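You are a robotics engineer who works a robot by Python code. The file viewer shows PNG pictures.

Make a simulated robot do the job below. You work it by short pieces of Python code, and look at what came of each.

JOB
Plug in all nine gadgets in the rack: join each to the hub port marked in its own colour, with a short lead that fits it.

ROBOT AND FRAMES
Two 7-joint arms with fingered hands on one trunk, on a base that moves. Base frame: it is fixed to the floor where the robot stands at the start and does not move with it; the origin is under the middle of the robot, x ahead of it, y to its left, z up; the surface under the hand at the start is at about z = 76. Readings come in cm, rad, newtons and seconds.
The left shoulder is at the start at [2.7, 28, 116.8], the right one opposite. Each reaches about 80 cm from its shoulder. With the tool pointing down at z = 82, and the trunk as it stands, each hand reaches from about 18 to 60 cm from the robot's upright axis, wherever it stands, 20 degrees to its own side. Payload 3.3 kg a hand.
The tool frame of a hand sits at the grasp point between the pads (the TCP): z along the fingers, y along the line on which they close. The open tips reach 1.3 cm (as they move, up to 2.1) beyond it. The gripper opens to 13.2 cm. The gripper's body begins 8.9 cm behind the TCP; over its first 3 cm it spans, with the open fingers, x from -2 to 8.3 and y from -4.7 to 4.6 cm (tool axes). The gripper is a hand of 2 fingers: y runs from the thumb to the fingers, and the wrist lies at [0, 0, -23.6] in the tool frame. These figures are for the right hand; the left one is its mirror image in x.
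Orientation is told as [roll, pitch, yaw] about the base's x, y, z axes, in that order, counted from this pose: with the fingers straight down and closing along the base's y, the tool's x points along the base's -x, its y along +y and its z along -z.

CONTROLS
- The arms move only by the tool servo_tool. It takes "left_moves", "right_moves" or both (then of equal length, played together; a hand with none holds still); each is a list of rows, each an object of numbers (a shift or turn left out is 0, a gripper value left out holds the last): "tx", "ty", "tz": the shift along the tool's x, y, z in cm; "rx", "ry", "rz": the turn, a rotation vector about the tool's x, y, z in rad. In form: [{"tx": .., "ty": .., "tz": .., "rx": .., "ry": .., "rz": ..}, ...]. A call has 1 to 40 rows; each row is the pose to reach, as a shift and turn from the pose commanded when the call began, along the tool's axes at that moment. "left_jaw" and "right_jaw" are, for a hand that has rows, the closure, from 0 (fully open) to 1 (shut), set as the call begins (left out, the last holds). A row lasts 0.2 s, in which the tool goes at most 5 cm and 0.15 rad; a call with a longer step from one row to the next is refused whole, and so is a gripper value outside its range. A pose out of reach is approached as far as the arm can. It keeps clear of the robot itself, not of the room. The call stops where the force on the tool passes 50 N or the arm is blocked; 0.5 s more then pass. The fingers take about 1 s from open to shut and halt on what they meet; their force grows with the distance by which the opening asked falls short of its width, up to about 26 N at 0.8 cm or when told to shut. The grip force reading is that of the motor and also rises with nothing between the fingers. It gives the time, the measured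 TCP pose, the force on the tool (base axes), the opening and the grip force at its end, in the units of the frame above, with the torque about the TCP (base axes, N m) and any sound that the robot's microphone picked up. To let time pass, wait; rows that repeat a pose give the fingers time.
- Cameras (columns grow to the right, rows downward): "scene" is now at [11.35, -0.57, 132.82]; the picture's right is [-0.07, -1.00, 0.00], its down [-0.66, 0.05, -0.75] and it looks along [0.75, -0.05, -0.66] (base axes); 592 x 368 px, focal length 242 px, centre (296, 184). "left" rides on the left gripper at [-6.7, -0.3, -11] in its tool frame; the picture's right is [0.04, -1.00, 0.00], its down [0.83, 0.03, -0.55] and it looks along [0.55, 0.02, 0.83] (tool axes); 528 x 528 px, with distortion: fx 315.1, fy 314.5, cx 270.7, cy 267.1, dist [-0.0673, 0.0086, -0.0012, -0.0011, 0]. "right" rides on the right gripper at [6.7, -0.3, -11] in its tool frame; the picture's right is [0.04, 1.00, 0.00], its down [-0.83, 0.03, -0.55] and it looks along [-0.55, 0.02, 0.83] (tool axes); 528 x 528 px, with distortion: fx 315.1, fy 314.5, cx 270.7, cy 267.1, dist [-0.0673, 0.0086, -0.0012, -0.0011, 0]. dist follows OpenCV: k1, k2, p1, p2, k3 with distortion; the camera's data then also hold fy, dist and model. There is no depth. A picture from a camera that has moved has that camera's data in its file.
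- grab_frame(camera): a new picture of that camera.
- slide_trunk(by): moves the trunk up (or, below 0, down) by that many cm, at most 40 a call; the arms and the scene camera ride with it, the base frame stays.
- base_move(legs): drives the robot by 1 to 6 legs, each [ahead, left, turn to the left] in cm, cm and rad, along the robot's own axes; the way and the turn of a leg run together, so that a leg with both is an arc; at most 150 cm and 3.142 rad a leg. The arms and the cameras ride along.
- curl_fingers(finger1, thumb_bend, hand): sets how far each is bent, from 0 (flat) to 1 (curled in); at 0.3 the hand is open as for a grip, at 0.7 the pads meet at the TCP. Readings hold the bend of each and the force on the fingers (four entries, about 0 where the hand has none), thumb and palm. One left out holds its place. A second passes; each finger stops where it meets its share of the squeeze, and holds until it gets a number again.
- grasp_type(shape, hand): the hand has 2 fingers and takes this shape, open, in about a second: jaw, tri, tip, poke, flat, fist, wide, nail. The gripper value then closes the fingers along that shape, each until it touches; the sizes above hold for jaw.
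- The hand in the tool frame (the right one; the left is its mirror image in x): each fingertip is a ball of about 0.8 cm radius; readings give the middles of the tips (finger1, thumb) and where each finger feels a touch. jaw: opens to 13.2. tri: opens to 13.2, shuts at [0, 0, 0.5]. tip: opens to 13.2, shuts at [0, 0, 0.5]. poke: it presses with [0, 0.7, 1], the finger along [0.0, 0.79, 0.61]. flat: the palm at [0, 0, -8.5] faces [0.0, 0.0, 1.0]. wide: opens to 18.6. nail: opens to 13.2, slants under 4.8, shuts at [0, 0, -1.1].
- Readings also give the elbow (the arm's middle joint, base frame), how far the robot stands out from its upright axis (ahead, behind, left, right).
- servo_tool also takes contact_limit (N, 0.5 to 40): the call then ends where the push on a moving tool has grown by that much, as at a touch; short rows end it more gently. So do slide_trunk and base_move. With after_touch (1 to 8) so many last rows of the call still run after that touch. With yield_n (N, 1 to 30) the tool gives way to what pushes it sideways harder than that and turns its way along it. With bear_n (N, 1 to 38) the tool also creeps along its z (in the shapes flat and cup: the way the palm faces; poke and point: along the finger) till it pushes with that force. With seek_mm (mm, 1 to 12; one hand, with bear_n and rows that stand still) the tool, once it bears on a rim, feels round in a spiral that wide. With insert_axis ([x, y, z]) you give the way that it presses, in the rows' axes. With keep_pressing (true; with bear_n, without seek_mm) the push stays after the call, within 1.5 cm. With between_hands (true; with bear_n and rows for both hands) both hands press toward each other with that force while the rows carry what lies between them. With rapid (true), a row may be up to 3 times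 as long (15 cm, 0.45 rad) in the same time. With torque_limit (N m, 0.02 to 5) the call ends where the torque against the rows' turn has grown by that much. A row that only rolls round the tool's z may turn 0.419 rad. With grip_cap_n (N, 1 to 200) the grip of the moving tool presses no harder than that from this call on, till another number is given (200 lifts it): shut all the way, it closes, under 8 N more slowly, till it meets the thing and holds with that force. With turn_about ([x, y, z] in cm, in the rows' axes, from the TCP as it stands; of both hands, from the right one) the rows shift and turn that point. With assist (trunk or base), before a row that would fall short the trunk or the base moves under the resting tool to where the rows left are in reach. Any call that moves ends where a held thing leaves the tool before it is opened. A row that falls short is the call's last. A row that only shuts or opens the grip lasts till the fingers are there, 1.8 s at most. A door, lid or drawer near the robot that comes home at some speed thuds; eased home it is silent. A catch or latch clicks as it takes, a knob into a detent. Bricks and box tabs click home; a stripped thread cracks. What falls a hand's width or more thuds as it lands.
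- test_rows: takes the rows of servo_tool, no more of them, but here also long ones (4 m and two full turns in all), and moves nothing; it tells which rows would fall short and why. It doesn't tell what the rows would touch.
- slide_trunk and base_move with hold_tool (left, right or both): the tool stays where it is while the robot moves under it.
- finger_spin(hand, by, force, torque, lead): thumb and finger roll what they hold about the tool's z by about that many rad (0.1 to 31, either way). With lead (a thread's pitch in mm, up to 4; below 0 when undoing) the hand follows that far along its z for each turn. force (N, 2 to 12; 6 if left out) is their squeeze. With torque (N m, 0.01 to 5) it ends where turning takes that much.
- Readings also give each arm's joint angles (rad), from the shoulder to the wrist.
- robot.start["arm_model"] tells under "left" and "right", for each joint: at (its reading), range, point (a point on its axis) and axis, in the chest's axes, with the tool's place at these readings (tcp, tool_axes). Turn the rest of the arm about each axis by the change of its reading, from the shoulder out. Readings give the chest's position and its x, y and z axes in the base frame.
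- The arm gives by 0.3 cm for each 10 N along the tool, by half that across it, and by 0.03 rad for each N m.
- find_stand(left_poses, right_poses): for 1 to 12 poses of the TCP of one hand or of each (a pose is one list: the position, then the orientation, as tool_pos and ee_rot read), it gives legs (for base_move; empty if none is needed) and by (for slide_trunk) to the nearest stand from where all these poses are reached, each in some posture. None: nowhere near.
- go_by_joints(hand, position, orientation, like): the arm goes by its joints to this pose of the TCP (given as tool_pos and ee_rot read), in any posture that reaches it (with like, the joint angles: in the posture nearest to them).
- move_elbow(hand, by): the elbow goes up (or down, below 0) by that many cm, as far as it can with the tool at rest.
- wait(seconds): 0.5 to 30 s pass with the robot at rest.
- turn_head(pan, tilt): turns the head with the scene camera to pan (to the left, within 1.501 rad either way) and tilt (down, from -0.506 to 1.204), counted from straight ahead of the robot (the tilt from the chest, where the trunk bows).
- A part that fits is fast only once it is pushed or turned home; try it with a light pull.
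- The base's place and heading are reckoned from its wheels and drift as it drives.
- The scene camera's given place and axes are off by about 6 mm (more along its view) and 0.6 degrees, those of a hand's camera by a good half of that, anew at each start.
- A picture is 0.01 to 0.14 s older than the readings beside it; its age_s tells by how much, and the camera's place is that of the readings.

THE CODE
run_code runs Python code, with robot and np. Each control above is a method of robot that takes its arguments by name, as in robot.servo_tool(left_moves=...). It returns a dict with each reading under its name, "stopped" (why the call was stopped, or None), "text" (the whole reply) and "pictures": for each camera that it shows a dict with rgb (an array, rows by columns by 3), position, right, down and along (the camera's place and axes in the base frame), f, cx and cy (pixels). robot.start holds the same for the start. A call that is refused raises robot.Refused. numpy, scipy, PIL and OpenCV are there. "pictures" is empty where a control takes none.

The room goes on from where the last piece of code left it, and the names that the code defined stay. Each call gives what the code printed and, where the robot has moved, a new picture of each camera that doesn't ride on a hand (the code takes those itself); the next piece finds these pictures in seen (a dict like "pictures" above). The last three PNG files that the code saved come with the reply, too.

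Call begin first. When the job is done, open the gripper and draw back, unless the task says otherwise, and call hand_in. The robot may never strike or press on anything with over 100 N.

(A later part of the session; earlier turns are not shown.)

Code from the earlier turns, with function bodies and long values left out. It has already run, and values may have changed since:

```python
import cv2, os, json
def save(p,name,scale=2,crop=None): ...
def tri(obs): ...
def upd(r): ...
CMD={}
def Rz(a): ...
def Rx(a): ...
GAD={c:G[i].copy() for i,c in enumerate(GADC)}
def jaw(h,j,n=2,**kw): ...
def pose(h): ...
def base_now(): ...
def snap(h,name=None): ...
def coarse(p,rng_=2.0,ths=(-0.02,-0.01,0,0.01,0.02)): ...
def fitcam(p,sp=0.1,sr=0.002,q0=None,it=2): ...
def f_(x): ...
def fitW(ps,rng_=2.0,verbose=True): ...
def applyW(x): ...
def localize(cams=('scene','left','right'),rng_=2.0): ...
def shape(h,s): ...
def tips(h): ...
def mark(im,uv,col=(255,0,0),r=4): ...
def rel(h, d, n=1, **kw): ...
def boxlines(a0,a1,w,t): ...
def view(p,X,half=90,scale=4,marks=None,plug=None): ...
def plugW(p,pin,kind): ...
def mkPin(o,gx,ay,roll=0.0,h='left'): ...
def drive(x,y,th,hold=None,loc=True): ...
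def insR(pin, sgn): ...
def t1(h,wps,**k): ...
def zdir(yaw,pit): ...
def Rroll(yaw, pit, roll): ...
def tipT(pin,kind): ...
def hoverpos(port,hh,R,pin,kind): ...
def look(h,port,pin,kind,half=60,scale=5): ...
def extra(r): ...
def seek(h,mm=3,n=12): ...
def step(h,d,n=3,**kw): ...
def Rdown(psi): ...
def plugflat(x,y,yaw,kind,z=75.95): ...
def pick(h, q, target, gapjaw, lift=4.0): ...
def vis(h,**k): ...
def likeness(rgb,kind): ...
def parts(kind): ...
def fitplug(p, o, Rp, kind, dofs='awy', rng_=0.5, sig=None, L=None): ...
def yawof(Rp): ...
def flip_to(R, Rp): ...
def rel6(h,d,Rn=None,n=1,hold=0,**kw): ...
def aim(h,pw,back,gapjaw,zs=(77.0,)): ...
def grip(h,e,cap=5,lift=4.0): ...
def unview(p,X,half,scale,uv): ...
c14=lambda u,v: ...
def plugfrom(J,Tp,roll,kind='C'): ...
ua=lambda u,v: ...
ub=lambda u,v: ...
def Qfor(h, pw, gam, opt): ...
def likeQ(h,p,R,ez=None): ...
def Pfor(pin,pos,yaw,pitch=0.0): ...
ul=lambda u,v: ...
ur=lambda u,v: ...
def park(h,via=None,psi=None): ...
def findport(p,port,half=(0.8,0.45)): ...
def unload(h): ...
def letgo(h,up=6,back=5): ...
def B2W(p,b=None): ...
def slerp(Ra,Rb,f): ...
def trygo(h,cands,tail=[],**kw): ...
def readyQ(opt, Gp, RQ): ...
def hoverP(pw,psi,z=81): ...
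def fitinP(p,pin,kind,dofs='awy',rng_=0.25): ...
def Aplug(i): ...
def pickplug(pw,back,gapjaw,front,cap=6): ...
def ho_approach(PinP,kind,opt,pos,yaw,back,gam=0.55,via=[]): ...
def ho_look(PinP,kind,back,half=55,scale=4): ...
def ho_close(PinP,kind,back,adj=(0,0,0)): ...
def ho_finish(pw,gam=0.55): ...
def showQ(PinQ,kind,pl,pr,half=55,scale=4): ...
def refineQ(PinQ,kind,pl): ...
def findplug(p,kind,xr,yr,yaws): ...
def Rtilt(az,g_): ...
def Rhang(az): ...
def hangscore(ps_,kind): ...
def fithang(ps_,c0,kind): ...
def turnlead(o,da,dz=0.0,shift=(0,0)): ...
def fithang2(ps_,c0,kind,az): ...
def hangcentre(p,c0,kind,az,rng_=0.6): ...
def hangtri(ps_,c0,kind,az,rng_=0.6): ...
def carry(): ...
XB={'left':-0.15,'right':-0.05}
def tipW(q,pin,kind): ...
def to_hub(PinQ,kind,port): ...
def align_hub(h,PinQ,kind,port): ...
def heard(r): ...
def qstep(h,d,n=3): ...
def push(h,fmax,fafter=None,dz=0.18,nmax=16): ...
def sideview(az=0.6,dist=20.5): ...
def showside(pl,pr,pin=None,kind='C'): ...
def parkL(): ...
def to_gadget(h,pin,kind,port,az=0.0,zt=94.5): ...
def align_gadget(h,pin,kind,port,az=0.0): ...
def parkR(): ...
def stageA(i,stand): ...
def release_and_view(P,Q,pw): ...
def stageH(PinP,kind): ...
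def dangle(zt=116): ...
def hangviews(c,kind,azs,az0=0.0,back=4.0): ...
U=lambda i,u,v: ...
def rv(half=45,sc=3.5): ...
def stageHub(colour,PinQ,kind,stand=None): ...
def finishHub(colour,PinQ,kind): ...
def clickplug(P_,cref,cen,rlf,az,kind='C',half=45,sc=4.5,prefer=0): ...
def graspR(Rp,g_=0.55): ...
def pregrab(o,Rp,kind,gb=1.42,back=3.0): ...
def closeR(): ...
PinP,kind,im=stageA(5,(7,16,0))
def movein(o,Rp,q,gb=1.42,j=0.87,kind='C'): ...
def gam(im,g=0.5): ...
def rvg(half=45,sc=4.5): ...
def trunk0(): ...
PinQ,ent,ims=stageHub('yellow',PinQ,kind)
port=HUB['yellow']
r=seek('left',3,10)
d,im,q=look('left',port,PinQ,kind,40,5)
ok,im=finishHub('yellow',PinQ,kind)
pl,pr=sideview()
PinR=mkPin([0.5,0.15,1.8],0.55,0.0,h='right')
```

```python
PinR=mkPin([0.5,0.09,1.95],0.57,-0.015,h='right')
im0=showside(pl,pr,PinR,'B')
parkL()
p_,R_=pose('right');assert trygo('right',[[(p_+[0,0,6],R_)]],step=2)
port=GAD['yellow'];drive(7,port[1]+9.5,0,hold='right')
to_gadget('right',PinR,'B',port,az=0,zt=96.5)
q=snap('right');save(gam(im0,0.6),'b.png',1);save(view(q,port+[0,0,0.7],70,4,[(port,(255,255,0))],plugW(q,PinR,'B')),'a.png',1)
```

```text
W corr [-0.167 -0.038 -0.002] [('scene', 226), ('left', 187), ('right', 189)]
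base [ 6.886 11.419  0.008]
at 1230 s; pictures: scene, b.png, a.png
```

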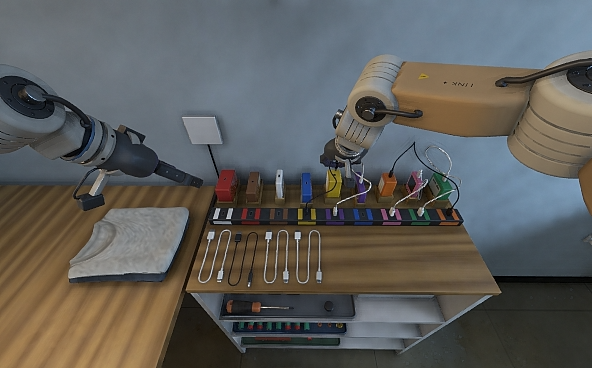

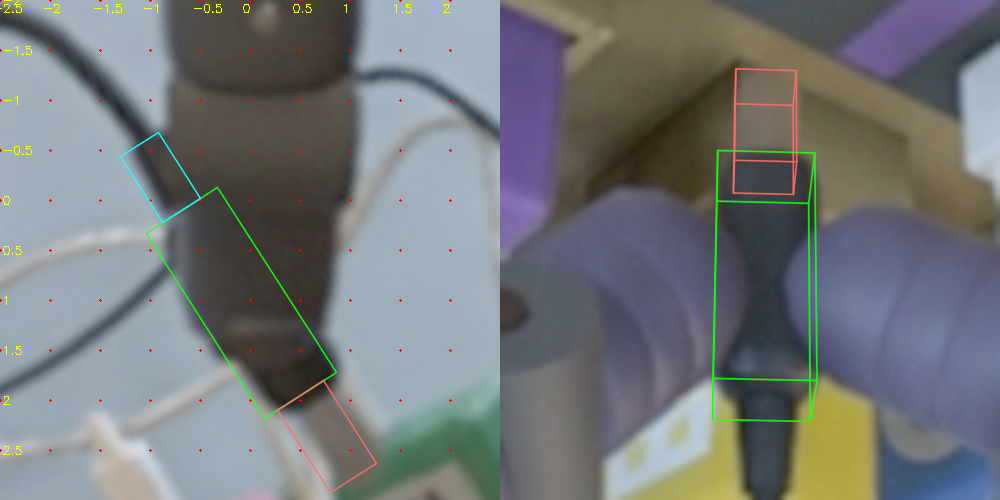

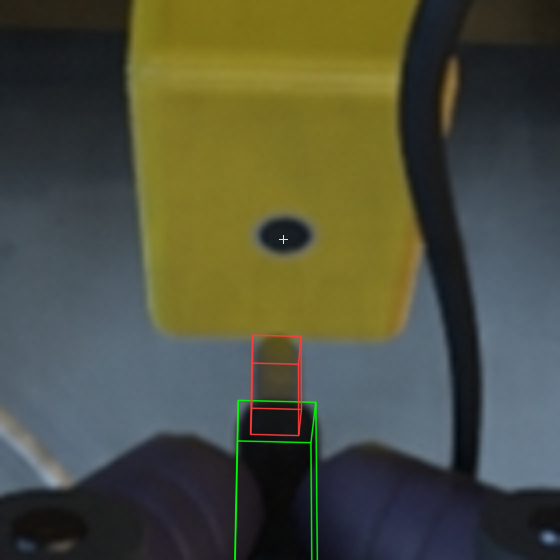

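```python
Xp,im=align_gadget('right',PinR,'B',port)
q=snap('right');d=tipW(q,PinR,'B')-Xp
if np.linalg.norm(d[:2])>0.07: rel('right',[-d[0],-d[1],0],hold=3)
push('right',4)
q=snap('right');print(tipW(q,PinR,'B')-Xp)
save(np.hstack([im,view(q,Xp+[0,0,0.7],50,4)]),'a.png',1)
```

```text
port [-0.03   0.023 -0.035] (np.float64(0.68), np.float64(0.64))
port [-0.009  0.089 -0.008] (np.float64(0.66), np.float64(0.64))
tip-port [-0.005  0.047  0.417]
[z 88.88 F -0.0 0.3 -0.5] [z 88.65 F -0.7 -0.0 0.0] [z 88.57 F -0.0 -0.6 1.9] [z 88.46 F -0.4 -0.8 2.9] [z 88.23 F -0.6 -0.9 5.1] 
[-0.038 -0.003 -0.267]
at 1236 s; pictures: scene, a.png
```

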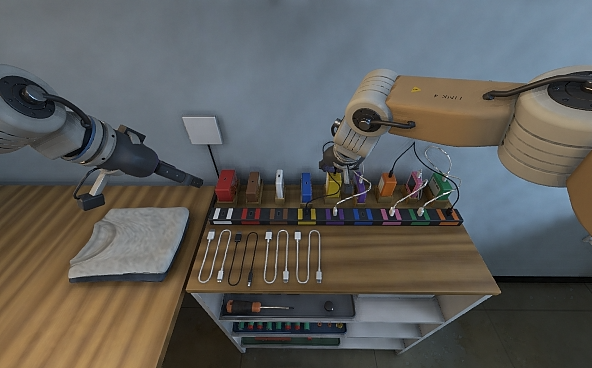

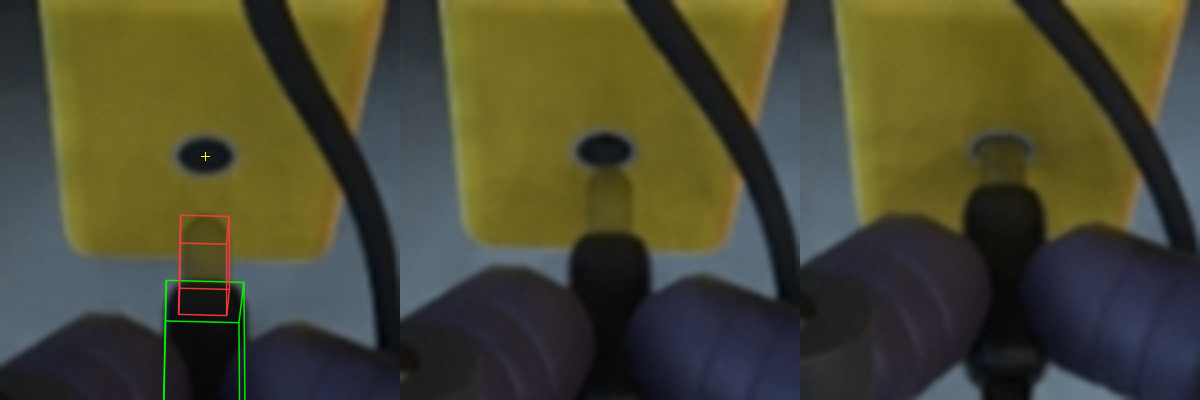

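```python
sn=push('right',15,14)
q=snap('right');print(sn,tipW(q,PinR,'B')-Xp)
r=upd(robot.wait(seconds=0.5));print(r.get('right_touch'),r['right_finger forces'],r['right_finger_gap'])
save(gam(np.hstack([view(q,Xp+[0,0,0.7],50,4,None,plugW(q,PinR,'B')),view(q,Xp+[0,0,0.7],50,4)]),0.7),'a.png',1)
```

```text
[z 88.14 F -0.8 -1.0 6.4] [z 88.22 F -1.0 -1.4 8.2] [z 87.95 F -1.1 -1.2 9.8] [z 87.65 F -1.2 -1.6 7.9 ['heard: snap']] [z 87.56 F -0.5 -1.1 9.1] [z 87.51 F -0.8 -1.6 12.2] [z 87.52 F -0.9 -1.5 15.3] 
True [-0.133  0.041 -0.963]
[[0.03, 0.49, 0.46], [0.08, -0.31, 0.41]] [23.3, 0.0, 0.0, 0.0, 25.5, 0.0] 0.64
at 1241 s; pictures: scene, a.png
```

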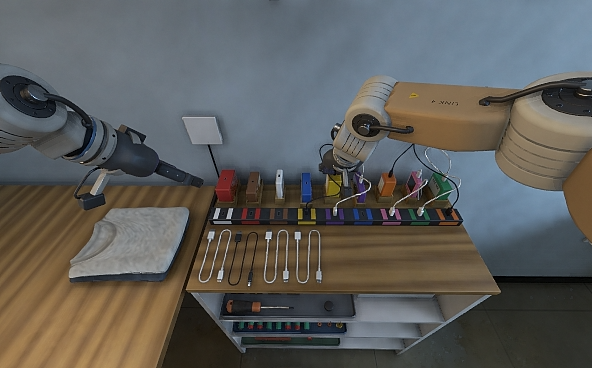

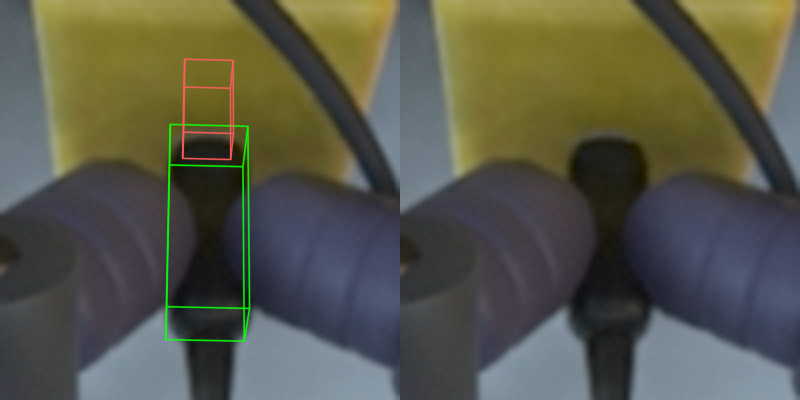

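```python
letgo('right',up=5,back=7)
q=snap('right');s=snap('scene')
save(np.hstack([q['rgb'],cv2.resize(view(s,[63,3,90],44,6),(528,528))]),'a.png',1)
```

```text
step [0.    0.    0.764] pos [66.741  2.032 87.55 ] F [-0.94, -0.76, 3.49] M [0.01, -0.03, 0.02] [] 
step [0.    0.    0.175] pos [66.731  1.992 87.59 ] F [-0.26, -0.1, -0.44] M [0.01, 0.06, -0.01] [] 
right t 1249.5 pos [62.4, 2.61, 98.82] rot [0.014, -0.561, 0.015] F [-0.2, -0.2, 0.2] gap 2.38 gf 0.1 stop None
at 1249 s; pictures: scene, a.png
```

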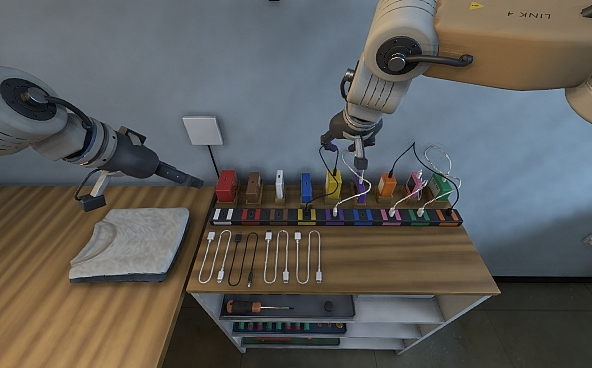

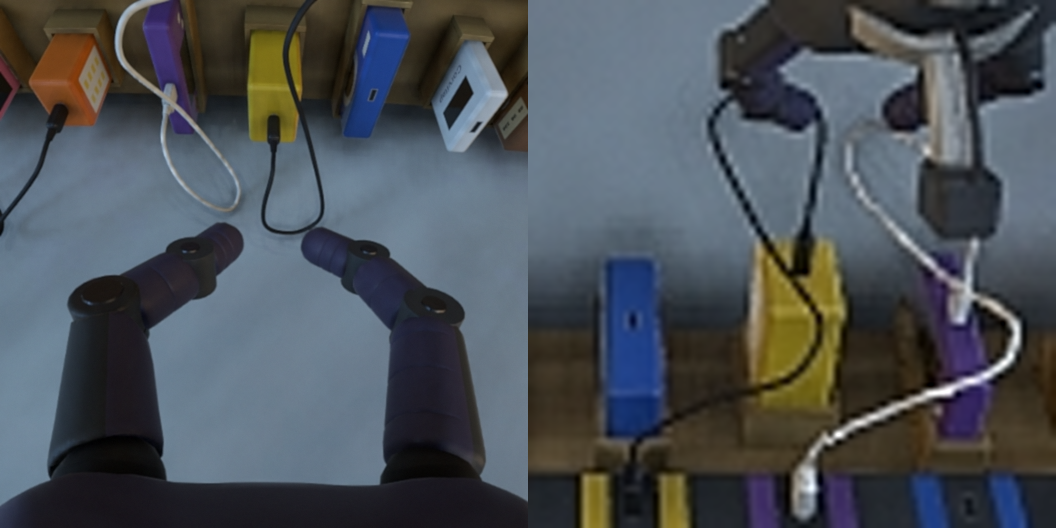

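```python
def drive(x,y,th,hold=None,loc=True):
    b=base_now();legs=[];first=abs(th)<abs(b[2])-0.05
    if first: legs.append([0.,0.,float(th-b[2])])
    d=Rz(th if first else b[2]).T@np.array([x-b[0],y-b[1],0])
    if np.linalg.norm(d)>0.3: legs.append([float(d[0]),float(d[1]),0.0])
    if not first and abs(th-b[2])>0.01: legs.append([0.,0.,float(th-b[2])])
    if not legs: return
    kw=dict(hold_tool=hold) if hold else {}
    r=upd(robot.base_move(legs=legs,**kw));CMD.clear()
    if r['stopped']: print('STOPPED',r['stopped'])
    if loc: upd(robot.wait(seconds=0.5));localize()
    print('base',base_now());return r
p_,R_=pose('right');assert trygo('right',[[(p_+[-4,0,3],R_)]],step=2)
parkR();trunk0()
PinP,kind,im=stageA(4,(5.8,15,0.18));save(im,'a.png',1);print(kind,PinP)
```

```text
W corr [0.129 0.111 0.002] [('scene', 221), ('left', 145), ('right', 202)]
base [ 6.516 14.839  0.181]
find score 37.5 of 38.5 [54.65 12.1  76.34] 0.0
aim err [ 0.163 -0.017] z 77.16 yaw err 0.005
touch z 75.80 gap 1.26 [[0.01, 0.71, -1.11], [-0.01, -0.74, -1.14]] [4.4, 0.0, 0.0, 0.0, 4.2, 0.0] []
lifted gap 1.23 tips [[-0.01, 1.27, -1.04], [0.01, -1.5, -1.22]] [[0.04, 0.76, -1.1], [0.02, -0.77, -1.07]] [4.5, 0.0, 0.0, 0.0, 4.4, 0.0] []
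in P [-0.404  0.031 -0.67 ] yaw 3.1266908037717593
A (array([-0.454,  0.031, -0.67 ]), array([[-1.   ,  0.015,  0.   ],
       [ 0.015,  1.   ,  0.   ],
       [ 0.   ,  0.   , -1.   ]]))
at 1272 s; pictures: scene, a.png
```

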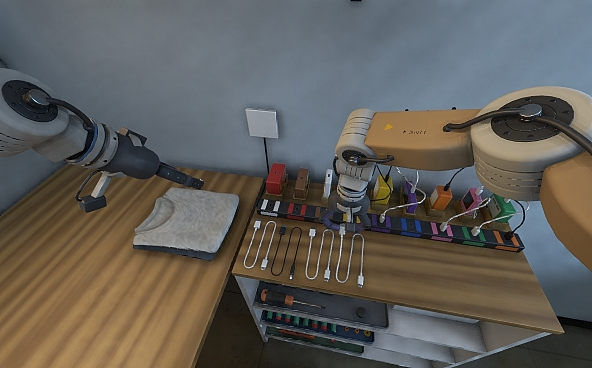

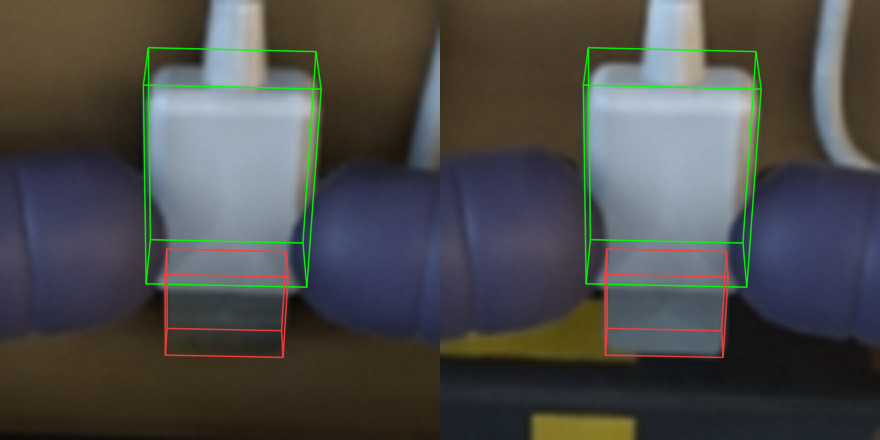

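```python
PinP=(PinP[0]+[-0.07,0,0],PinP[1])
PinQ,im=stageH(PinP,kind)
save(im,'b.png',1)
print(PinQ)
if PinQ is not None:
    pc,ps=dangle()
    c0=B2W([44,-10.5,80])
    save(np.hstack([view(pc,c0,100,3),view(ps,c0,50,6)]),'a.png',1)
```

```text
grip pt rel plug [-1.438  0.089  0.04 ]
Q gap 0.5 touch [[-0.05, 0.42, 0.51], [0.03, -0.44, 0.51]] [7.5, 0.0, 0.0, 0.1, 7.8, 0.0] F [0.54, -0.22, 0.19] P gap 1.17
left gap 0.44 [[-0.01, 0.93, 0.55], [0.07, -0.77, 0.43]] [[0.04, 0.48, 0.43], [0.04, -0.26, 0.43]] [23.9, 0.0, 0.0, 0.0, 23.7, 0.0] []
PinQ [-0.679 -0.087  1.754] gam 0.550 ay -0.036
refine dy -0.02 slope -0.01 a [-0.522 -0.046  0.851]
(array([-0.679, -0.107,  1.753]), array([[-0.522,  0.852, -0.024],
       [-0.046, -0.   ,  0.999],
       [ 0.851,  0.523,  0.039]]))
at 1314 s; pictures: scene, b.png, a.png
```

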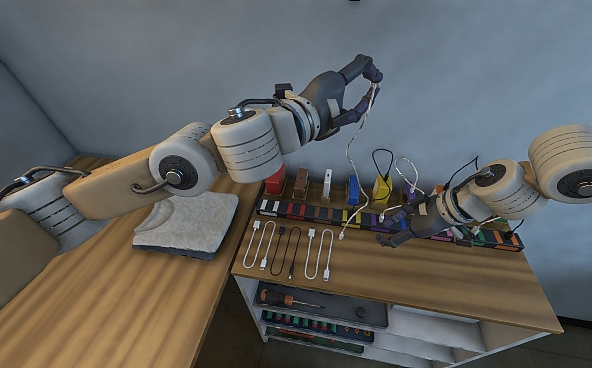

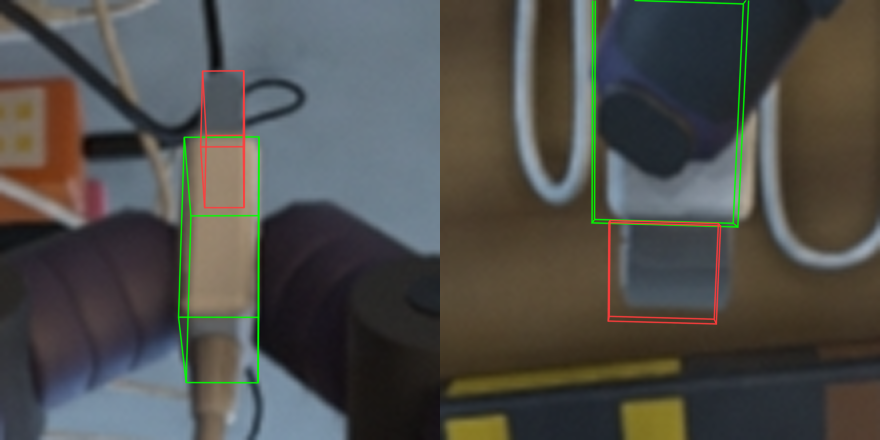

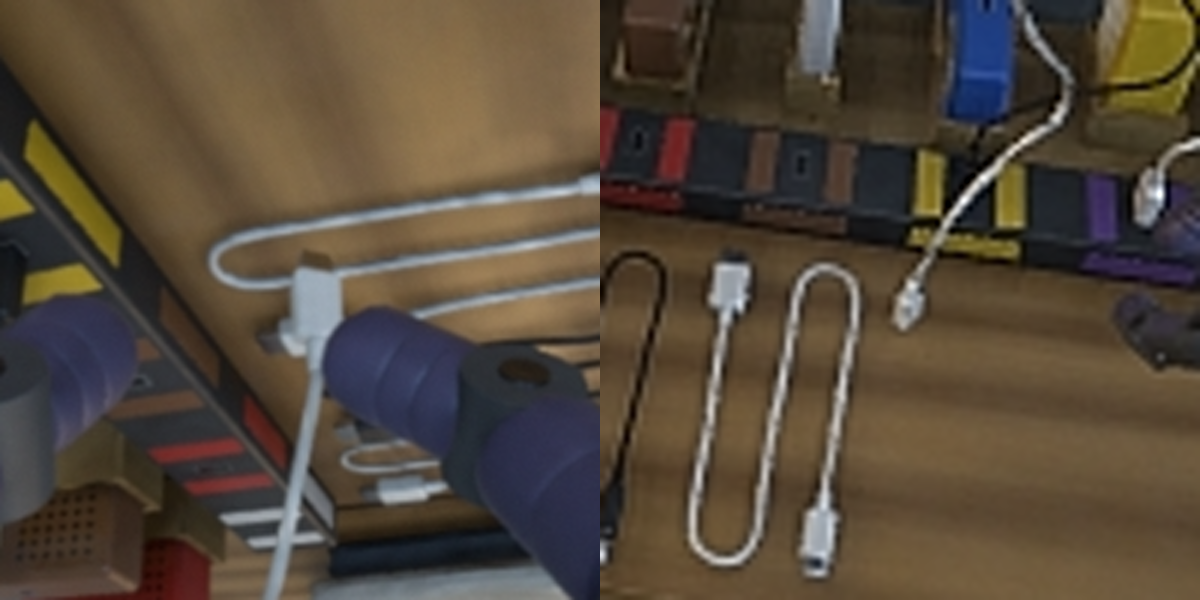

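```python
c,e=tri([(pc,unview(pc,c0,100,3,(317,302))),(ps,unview(ps,c0,50,6,(309,305)))]);print(c,e)
upd(robot.wait(seconds=8))
P_=hangviews(c,'C',[1.5,0.7,-0.1],back=4.5)
c2=c
save(np.hstack([view(p,c2,45,4.5) for p in P_]),'b.png',1)
```

```text
[51.408 12.328 80.247] [array([-1.3,  1.1]), array([0. , 0.5])]
at 1328 s; pictures: scene, b.png
```

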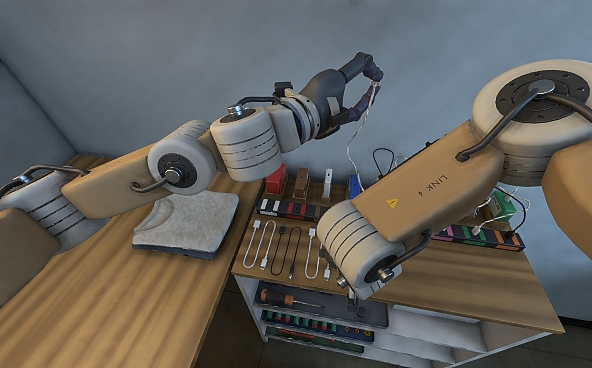

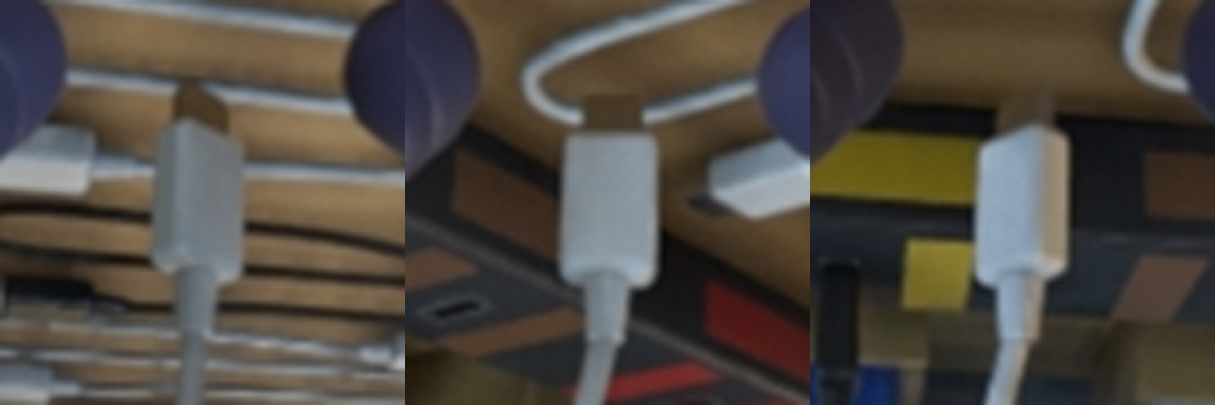

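```python
th=base_now()[2]
Rg=Rtilt(th+0.3,0.55);assert trygo('right',[[(c-Rg[:,2]*1.5-Rz(th+0.3)@np.array([8,0,0])+[0,0,1],Rg)]],step=2.5)
print(turnlead(c,0.85))
upd(robot.wait(seconds=15))
pc=vis('right');ps=vis('scene',sp=0.15,sr=0.003)
save(np.hstack([view(pc,c,100,3),view(ps,c,50,6)]),'a.png',1)
```

```text
True
no hub fit 1
at 1348 s; pictures: scene, a.png
```

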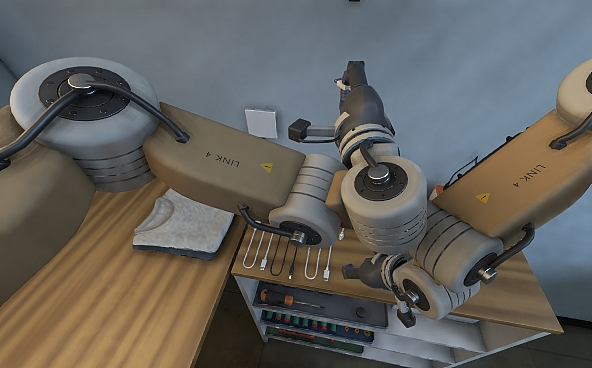

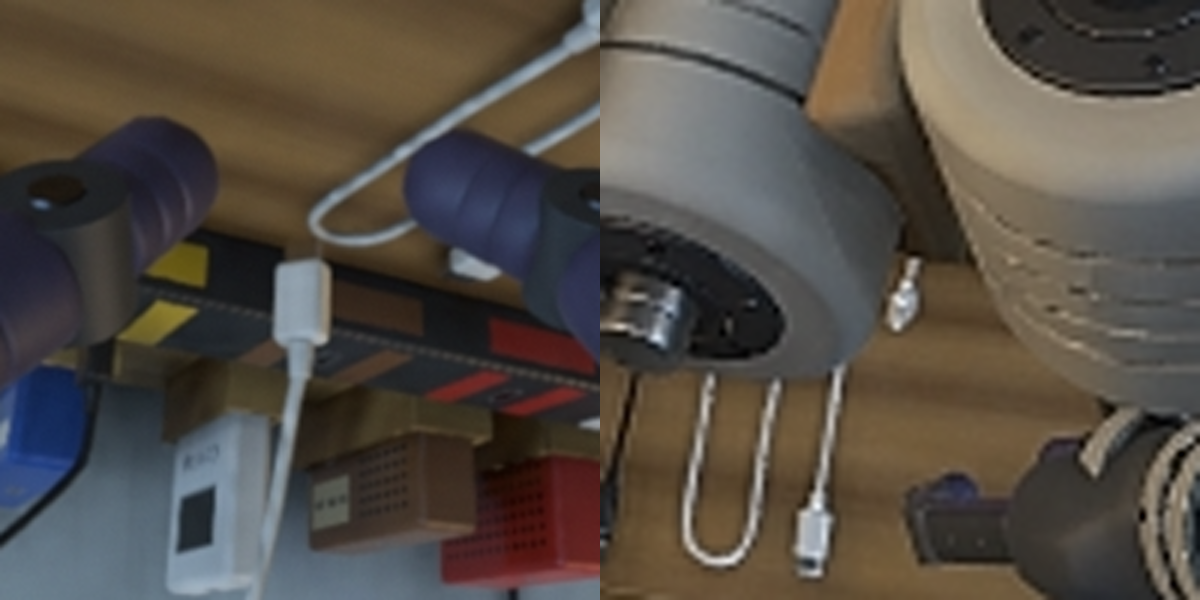

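```python
print(turnlead(c,-0.85))
th=base_now()[2]
Rg=Rtilt(th+1.0,0.55);assert trygo('right',[[(c-Rg[:,2]*1.5-Rz(th+1.0)@np.array([7,0,0])+[0,0,1],Rg)]],step=2.5)
for az in(2.0,2.15,2.3):
    for g_ in(0.6,0.75):
        Rg=Rtilt(th+az,g_);print(az,g_,t1('right',[(c-Rg[:,2]*1.5-Rz(th+az)@np.array([5,0,0]),Rg),(c,Rg)]))
```

```text
True
2.0 0.6 every row is in reach
2.0 0.75 every row is in reach
2.15 0.6 every row is in reach
2.15 0.75 every row is in reach
2.3 0.6 right hand would fall short: row 10 (row 10: joint 3 at its end (1 is at the shoulder); short by 0.6 cm and 0.087 rad; another posture of the arm reaches the last pose; with assist the robot looks for
2.3 0.75 right hand would fall short: row 11, 12 (row 11: joint 3 at its end (1 is at the shoulder); short by 1.0 cm and 0.14 rad; another posture of the arm reaches the last pose; with assist the robot looks
at 1355 s; pictures: scene
```

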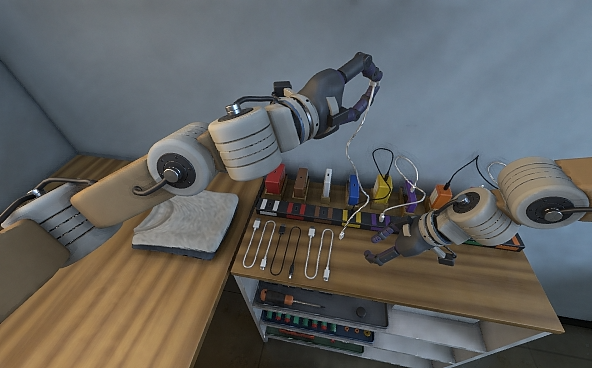

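```python
print(turnlead(c,0,dz=2.5,shift=(-3,0)))
upd(robot.wait(seconds=20))
c2=c+[-3,0,2.3]
P_=hangviews(c2,'C',[0.5,1.2,1.9],back=4.5)
save(np.hstack([view(p,c2,45,4.5) for p in P_]),'b.png',1)
```

```text
True
at 1382 s; pictures: scene, b.png
```

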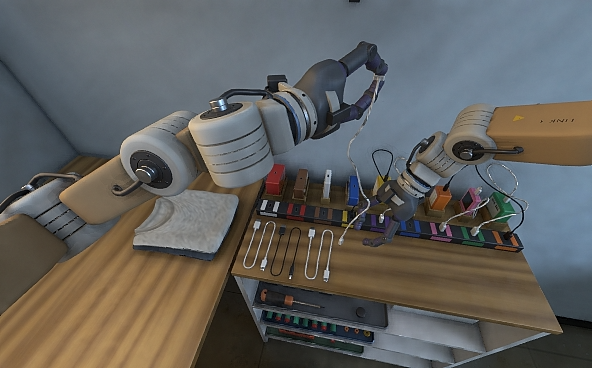

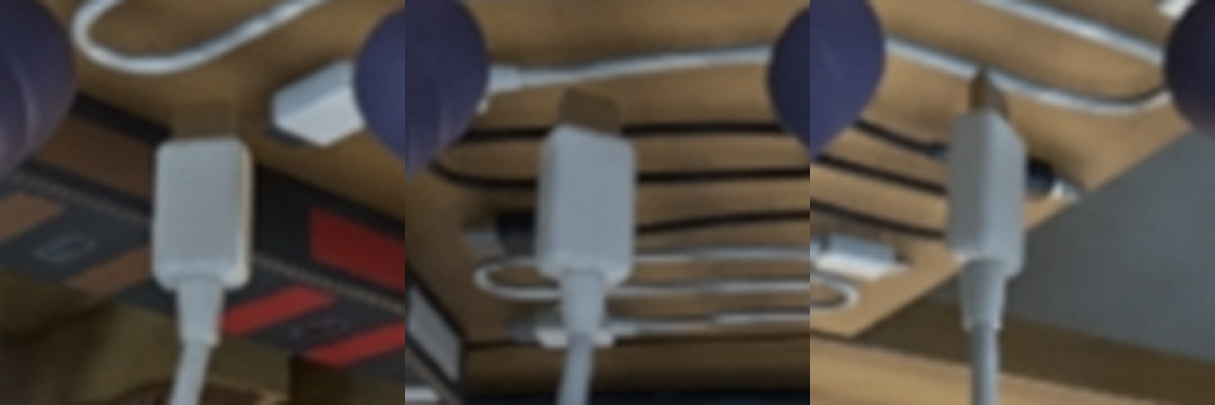

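```python
o,Rt=clickplug(P_,c2,[(202,213),(586,204),(985,193)],[(198,343),(581,334),(981,326)],2.45,kind='C',prefer=2)
save(np.hstack([view(p,c2,45,4.5,None,(o,Rt,'C')) for p in P_]),'b.png',1)
def setaz(Rp,az):
    a=Rp[:,0];w=np.array([np.cos(az),np.sin(az),0]);w-=a*(w@a);w/=np.linalg.norm(w);return np.array([a,w,np.cross(a,w)]).T
Rp=setaz(Rt,2.12)
GG=0.7
def graspR(Rp,g_=None):
    return Rp@Rx(np.pi)@mkPin([0,0,0],GG if g_ is None else g_,0,h='right')[1].T
q,im=pregrab(o,Rp,'C',gb=1.4,back=2.0)
im=view(q,o-Rp[:,0],45,4.5,None,(o,Rt,'C'))
q,im2=movein(o,Rp,q,gb=1.4,j=0.85,kind='C')
upd(robot.wait(seconds=3));q=vis('right')
save(np.hstack([im,view(q,o-Rp[:,0],45,4.5,None,(o,Rt,'C')),view(q,o-Rp[:,0],45,4.5)]),'a.png',1)
```

```text
[48.788 12.548 82.406] [array([-0. , -0.6]), array([-0.2,  0.4]), array([-0. ,  0.3])] [48.782 12.528 84.209] [array([-0. , -0.7]), array([-0.2,  0.5]), array([0. , 0.2])] 1.8026725005804543
axis [ 0.003  0.011 -1.   ]
[]
in tool [0.812 0.015 1.61 ]
at 1389 s; pictures: scene, b.png, a.png
```

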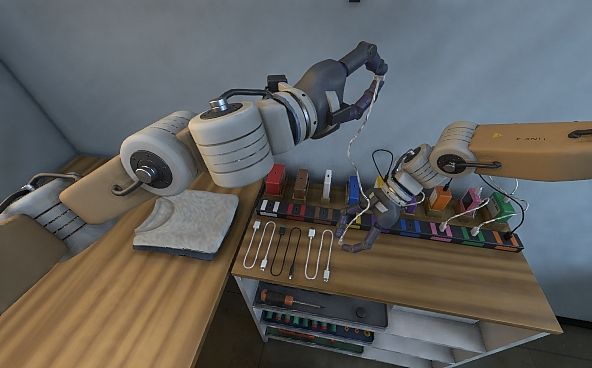

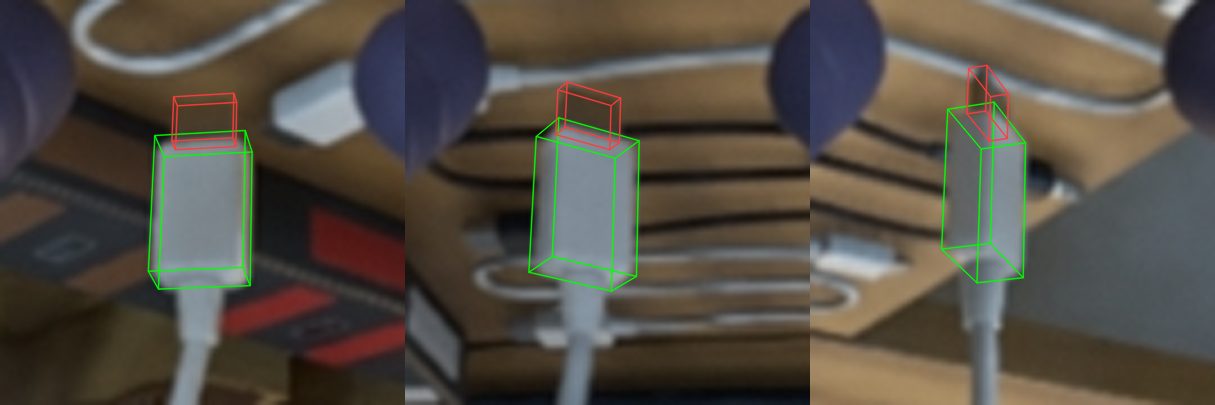

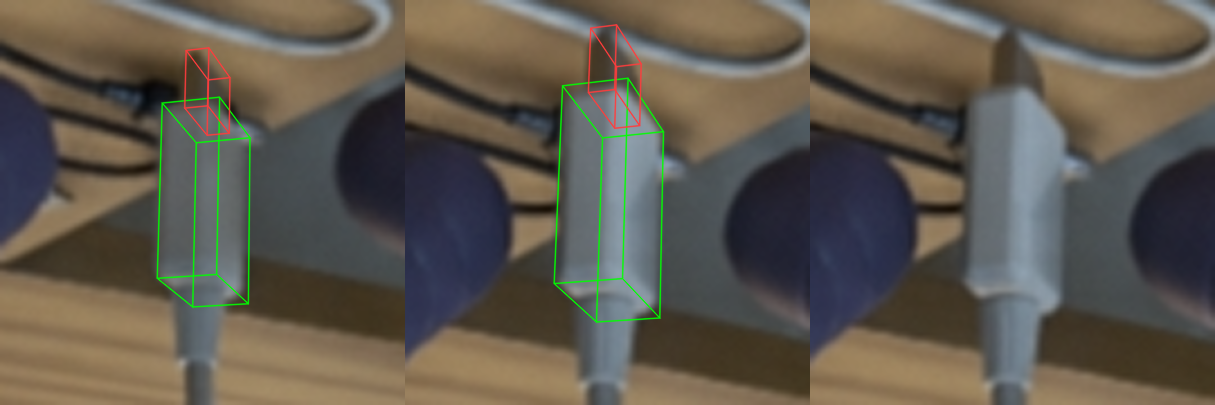

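```python
rel('right',Rp[:,1]*0.06,hold=3)
im2=closeR();save(rvg(),'a.png',1.2)
```

```text
{'right_finger_gap': 0.0, 'right_gripper_force': 4.3, 'right_finger forces': [0.1, 0.0, 0.1, 0.0, 0.0, 0.0], 'right_fingertips': [[0.01, 0.62, 0.47], [-0.01, -0.59, 0.57]]}
at 1392 s; pictures: scene, a.png
```

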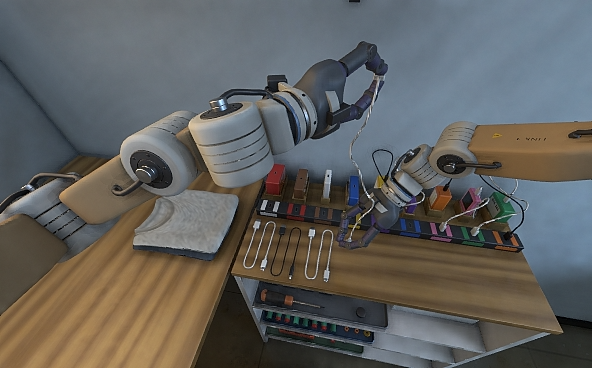

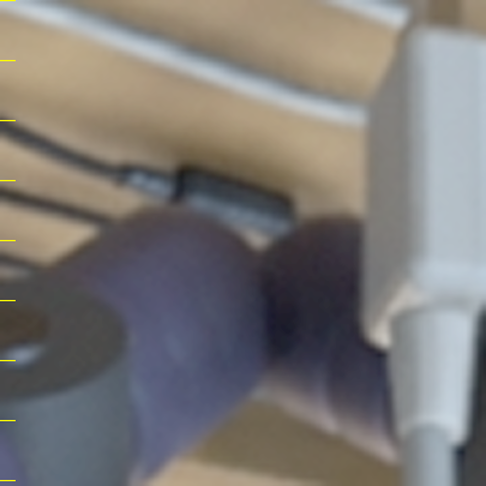

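```python
jaw('right',0.78,n=3,grip_cap_n=200)
upd(robot.wait(seconds=1))
w=Rp[:,1]*[1,1,0];rel('right',-w*3.5+[0,0,1.5],n=5,hold=2)
upd(robot.wait(seconds=30))
c2=o-Rp[:,0]*0.97
P_=hangviews(c2,'C',[0.6,1.25,1.9],back=4.5)
save(np.hstack([view(p,c2,45,4.5) for p in P_]),'b.png',1)
```

```text
at 1436 s; pictures: scene, b.png
```

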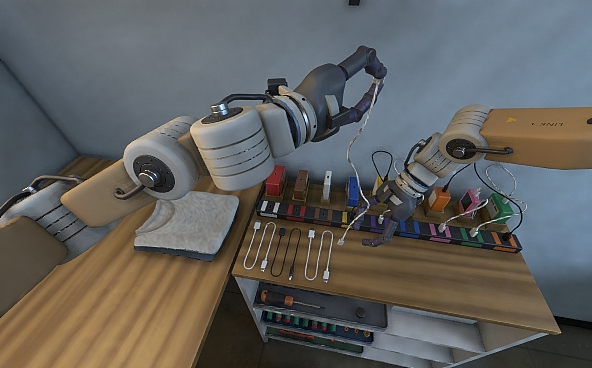

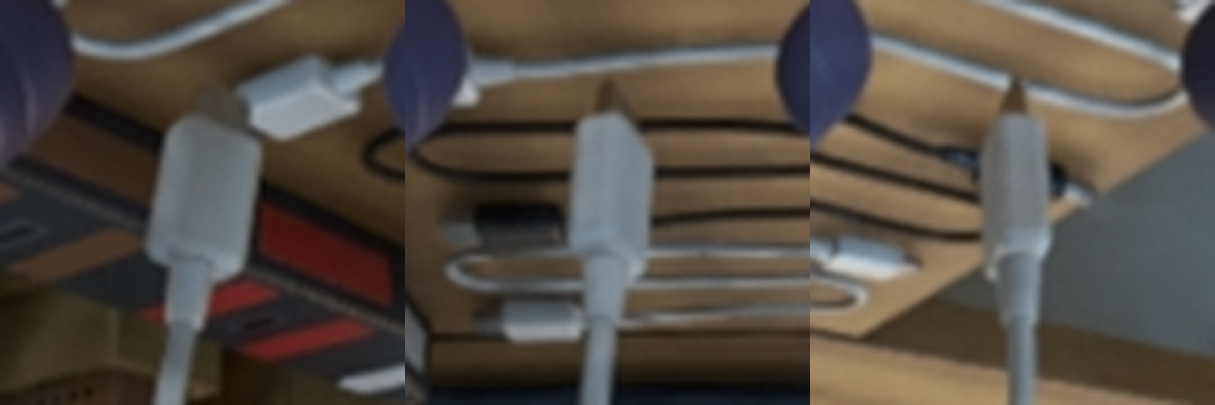

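```python
o,Rp=clickplug(P_,c2,[(204,198),(611,196),(1015,197)],[(185,325),(599,318),(1017,320)],1.85,kind='C',prefer=2)
save(np.hstack([view(p,c2,45,4.5,None,(o,Rp,'C')) for p in P_]),'b.png',1)
GG=0.6
q,im=pregrab(o,Rp,'C',gb=1.35,back=2.0)
q,im2=movein(o,Rp,q,gb=1.35,j=0.86,kind='C')
upd(robot.wait(seconds=3));q=vis('right')
save(np.hstack([im,view(q,o-Rp[:,0],45,4.5,None,(o,Rp,'C')),view(q,o-Rp[:,0],45,4.5)]),'a.png',1)
```

```text
[48.793 12.517 82.287] [array([ 0.1, -0.2]), array([-0.3,  0.2]), array([ 0.2, -0. ])] [48.863 12.3   84.033] [array([-0. , -0.4]), array([-0. ,  0.5]), array([-0. , -0.1])] 1.7607644751011873
axis [-0.04   0.123 -0.992]
[]
in tool [ 0.678 -0.033  1.634]
at 1443 s; pictures: scene, b.png, a.png
```

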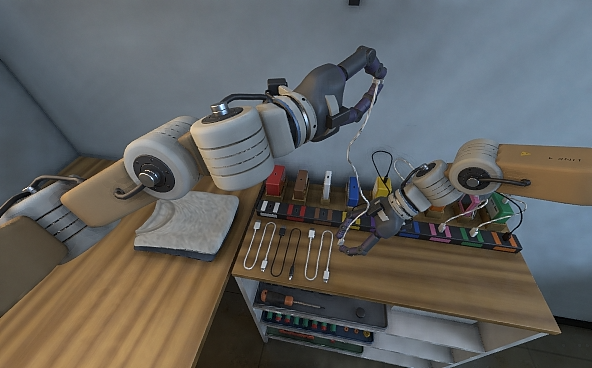

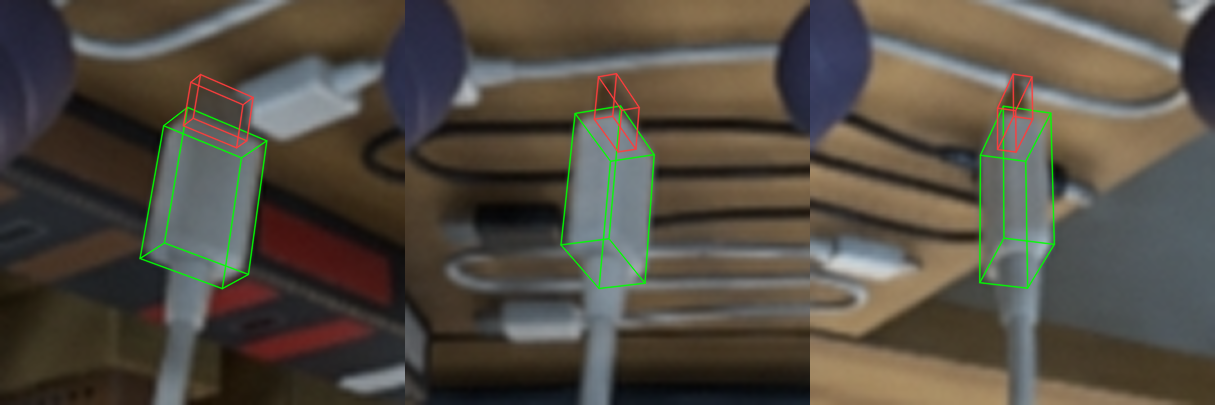

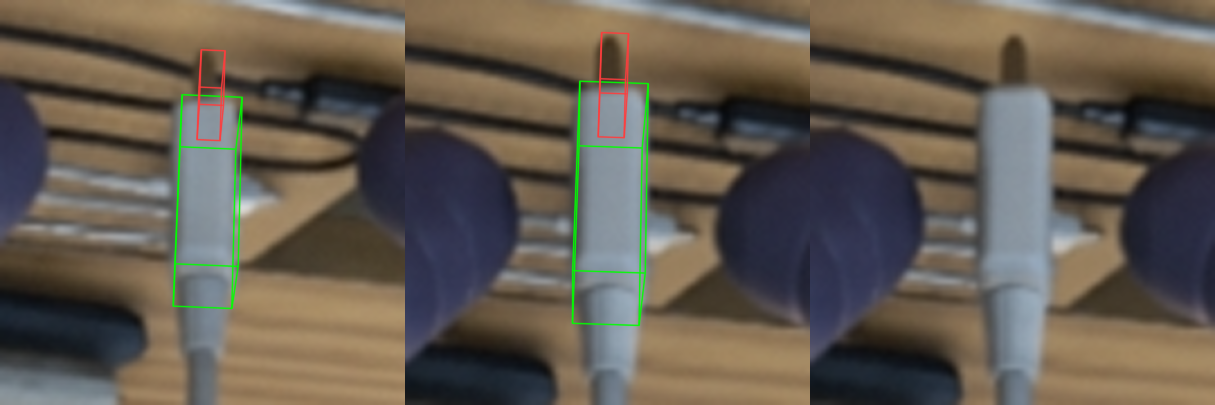

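```python
rel('right',-Rp[:,1]*0.08+Rp[:,0]*0.1,hold=3)
def gentle(js=(0.89,0.92,0.945,0.97)):
    ims=[]
    for j in js:
        r=jaw('right',j,n=3,grip_cap_n=3);ims.append(rvg()[:,70:340]);print(j,r['right_finger_gap'],r['right_finger forces'][0],r['right_finger forces'][4],r.get('right_touch'))
    return np.hstack(ims)
save(gentle((0.89,0.92,0.945)),'a.png',1)
```

```text
0.89 1.52 0.0 0.0 None
0.92 1.04 0.1 0.0 None
0.945 0.77 0.0 0.0 None
at 1447 s; pictures: scene, a.png
```

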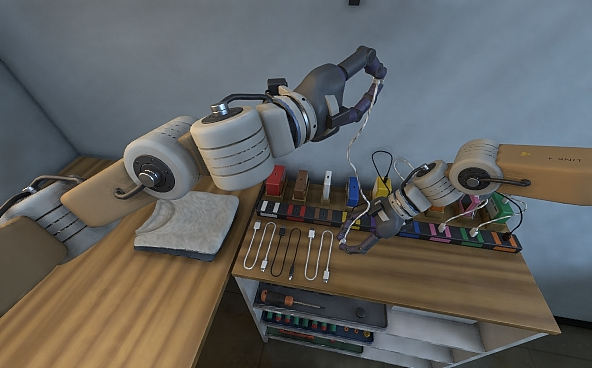

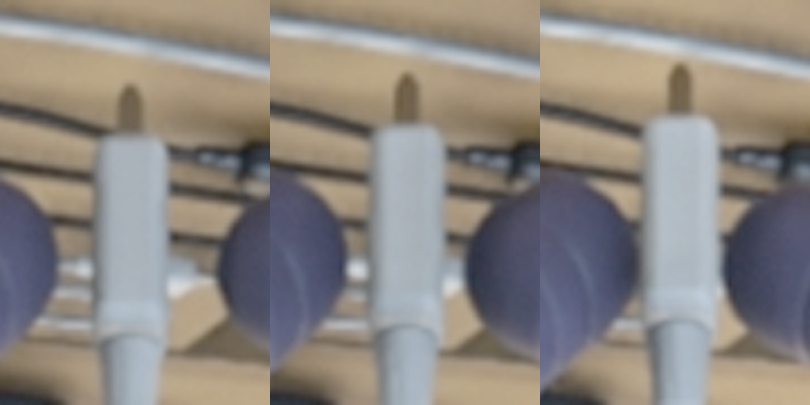

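```python
upd(robot.wait(seconds=8))
ims=[]
for i in range(4):
    ims.append(rvg()[:,80:330]);upd(robot.wait(seconds=0.5))
save(np.hstack(ims),'a.png',1)
```

```text
at 1457 s; pictures: scene, a.png
```

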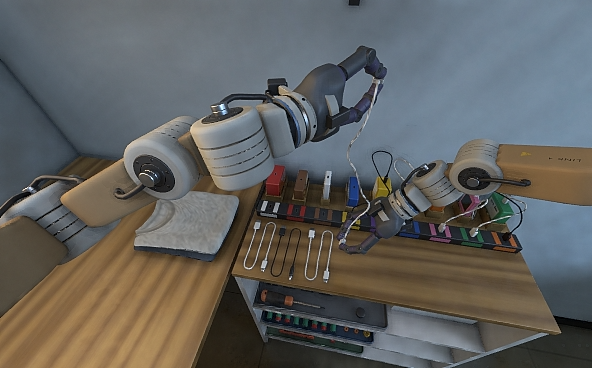

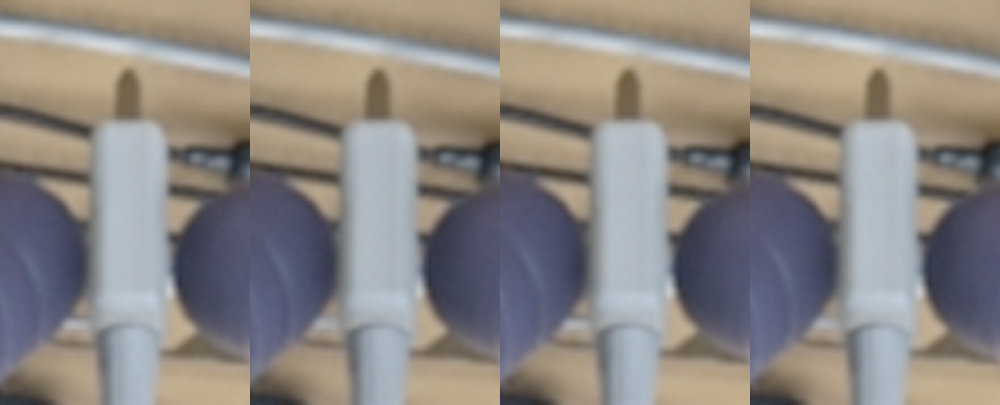

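```python
save(gentle((0.97,1.0)),'a.png',1)
```

```text
0.97 0.47 1.2 1.1 [[-0.05, 0.2, 0.49], [-0.02, -0.52, 0.39]]
1.0 0.43 1.5 1.5 [[0.03, 0.17, 0.43], [0.01, -0.56, 0.37]]
at 1459 s; pictures: scene, a.png
```

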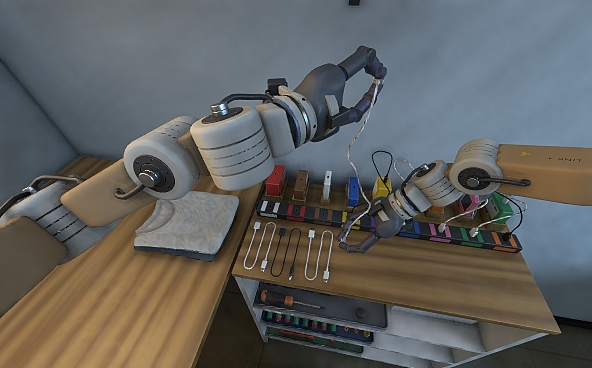

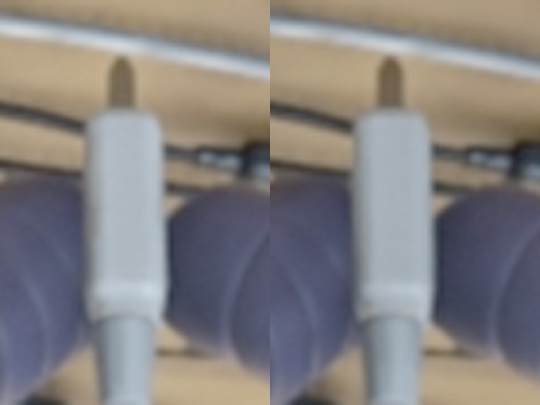

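```python
def firm():
    ims=[]
    for f in(8,22):
        r=jaw('right',1.0,n=4,grip_cap_n=f);print(r['right_finger_gap'],r.get('right_touch'),r['right_finger forces']);ims.append(rvg())
    return np.hstack(ims)
save(firm(),'a.png',1)
```

```text
0.28 [[0.06, 0.2, 0.39], [-0.03, -0.51, 0.46]] [6.5, 0.0, 0.0, 0.0, 6.5, 0.0]
0.23 [[-0.03, 0.23, 0.36], [0.05, -0.55, 0.38]] [19.0, 0.0, 0.0, 0.0, 19.1, 0.0]
at 1461 s; pictures: scene, a.png
```

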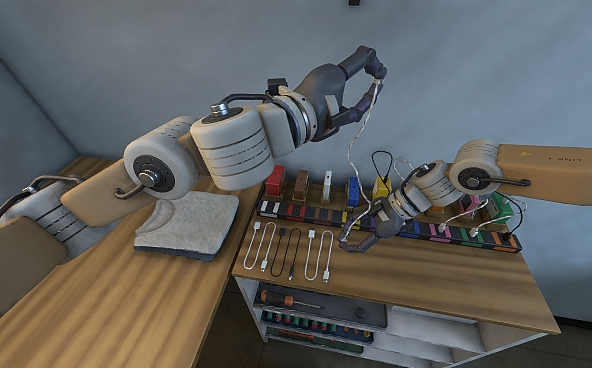

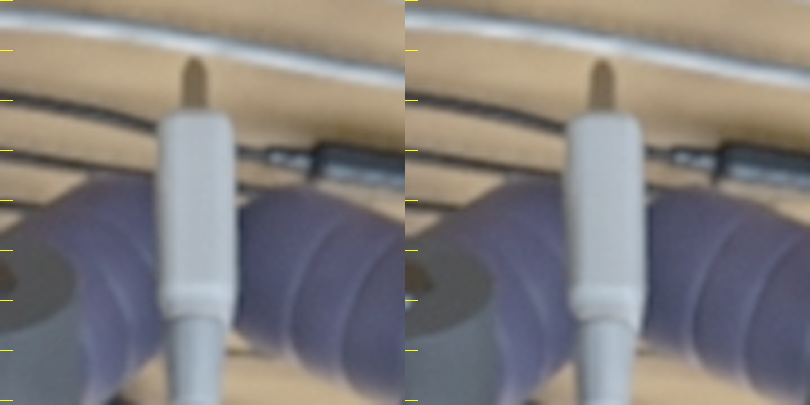

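```python
trunk0()
PinQ,ent,ims=stageHub('blue',PinQ,kind)
print(ent,PinQ);save(rvg(),'b.png',1);save(gam(np.hstack(ims),0.7),'a.png',1)
```

```text
trunk -0.9000000000000021
W corr [-0.15  -0.733 -0.005] [('scene', 202), ('left', 85), ('right', 95)]
base [  6.18  -14.945  -0.008]
refine dy 0.05 slope 0.00 a [-0.522 -0.046  0.851]
tip-port [-0.134  0.013  0.443] axis [ 0.002  0.001 -1.   ] fit (75, 0.14078590630580526)
[z 81.63 F 0.3 0.1 0.5] [z 81.36 F 0.3 0.0 0.1] [z 81.30 F 0.7 -1.0 0.9] [z 81.09 F 0.0 -1.6 3.0] [z 81.03 F -0.5 -0.1 5.6] [z 81.03 F -0.5 -0.4 7.2] 
tip-port [-0.059  0.023 -0.331] axis [ 0.005 -0.    -1.   ] fit (55, 0.12369954704627281)
True (array([-0.68 , -0.057,  1.755]), array([[-0.522,  0.852, -0.024],
       [-0.046, -0.   ,  0.999],
       [ 0.851,  0.523,  0.039]]))
at 1487 s; pictures: scene, b.png, a.png
```

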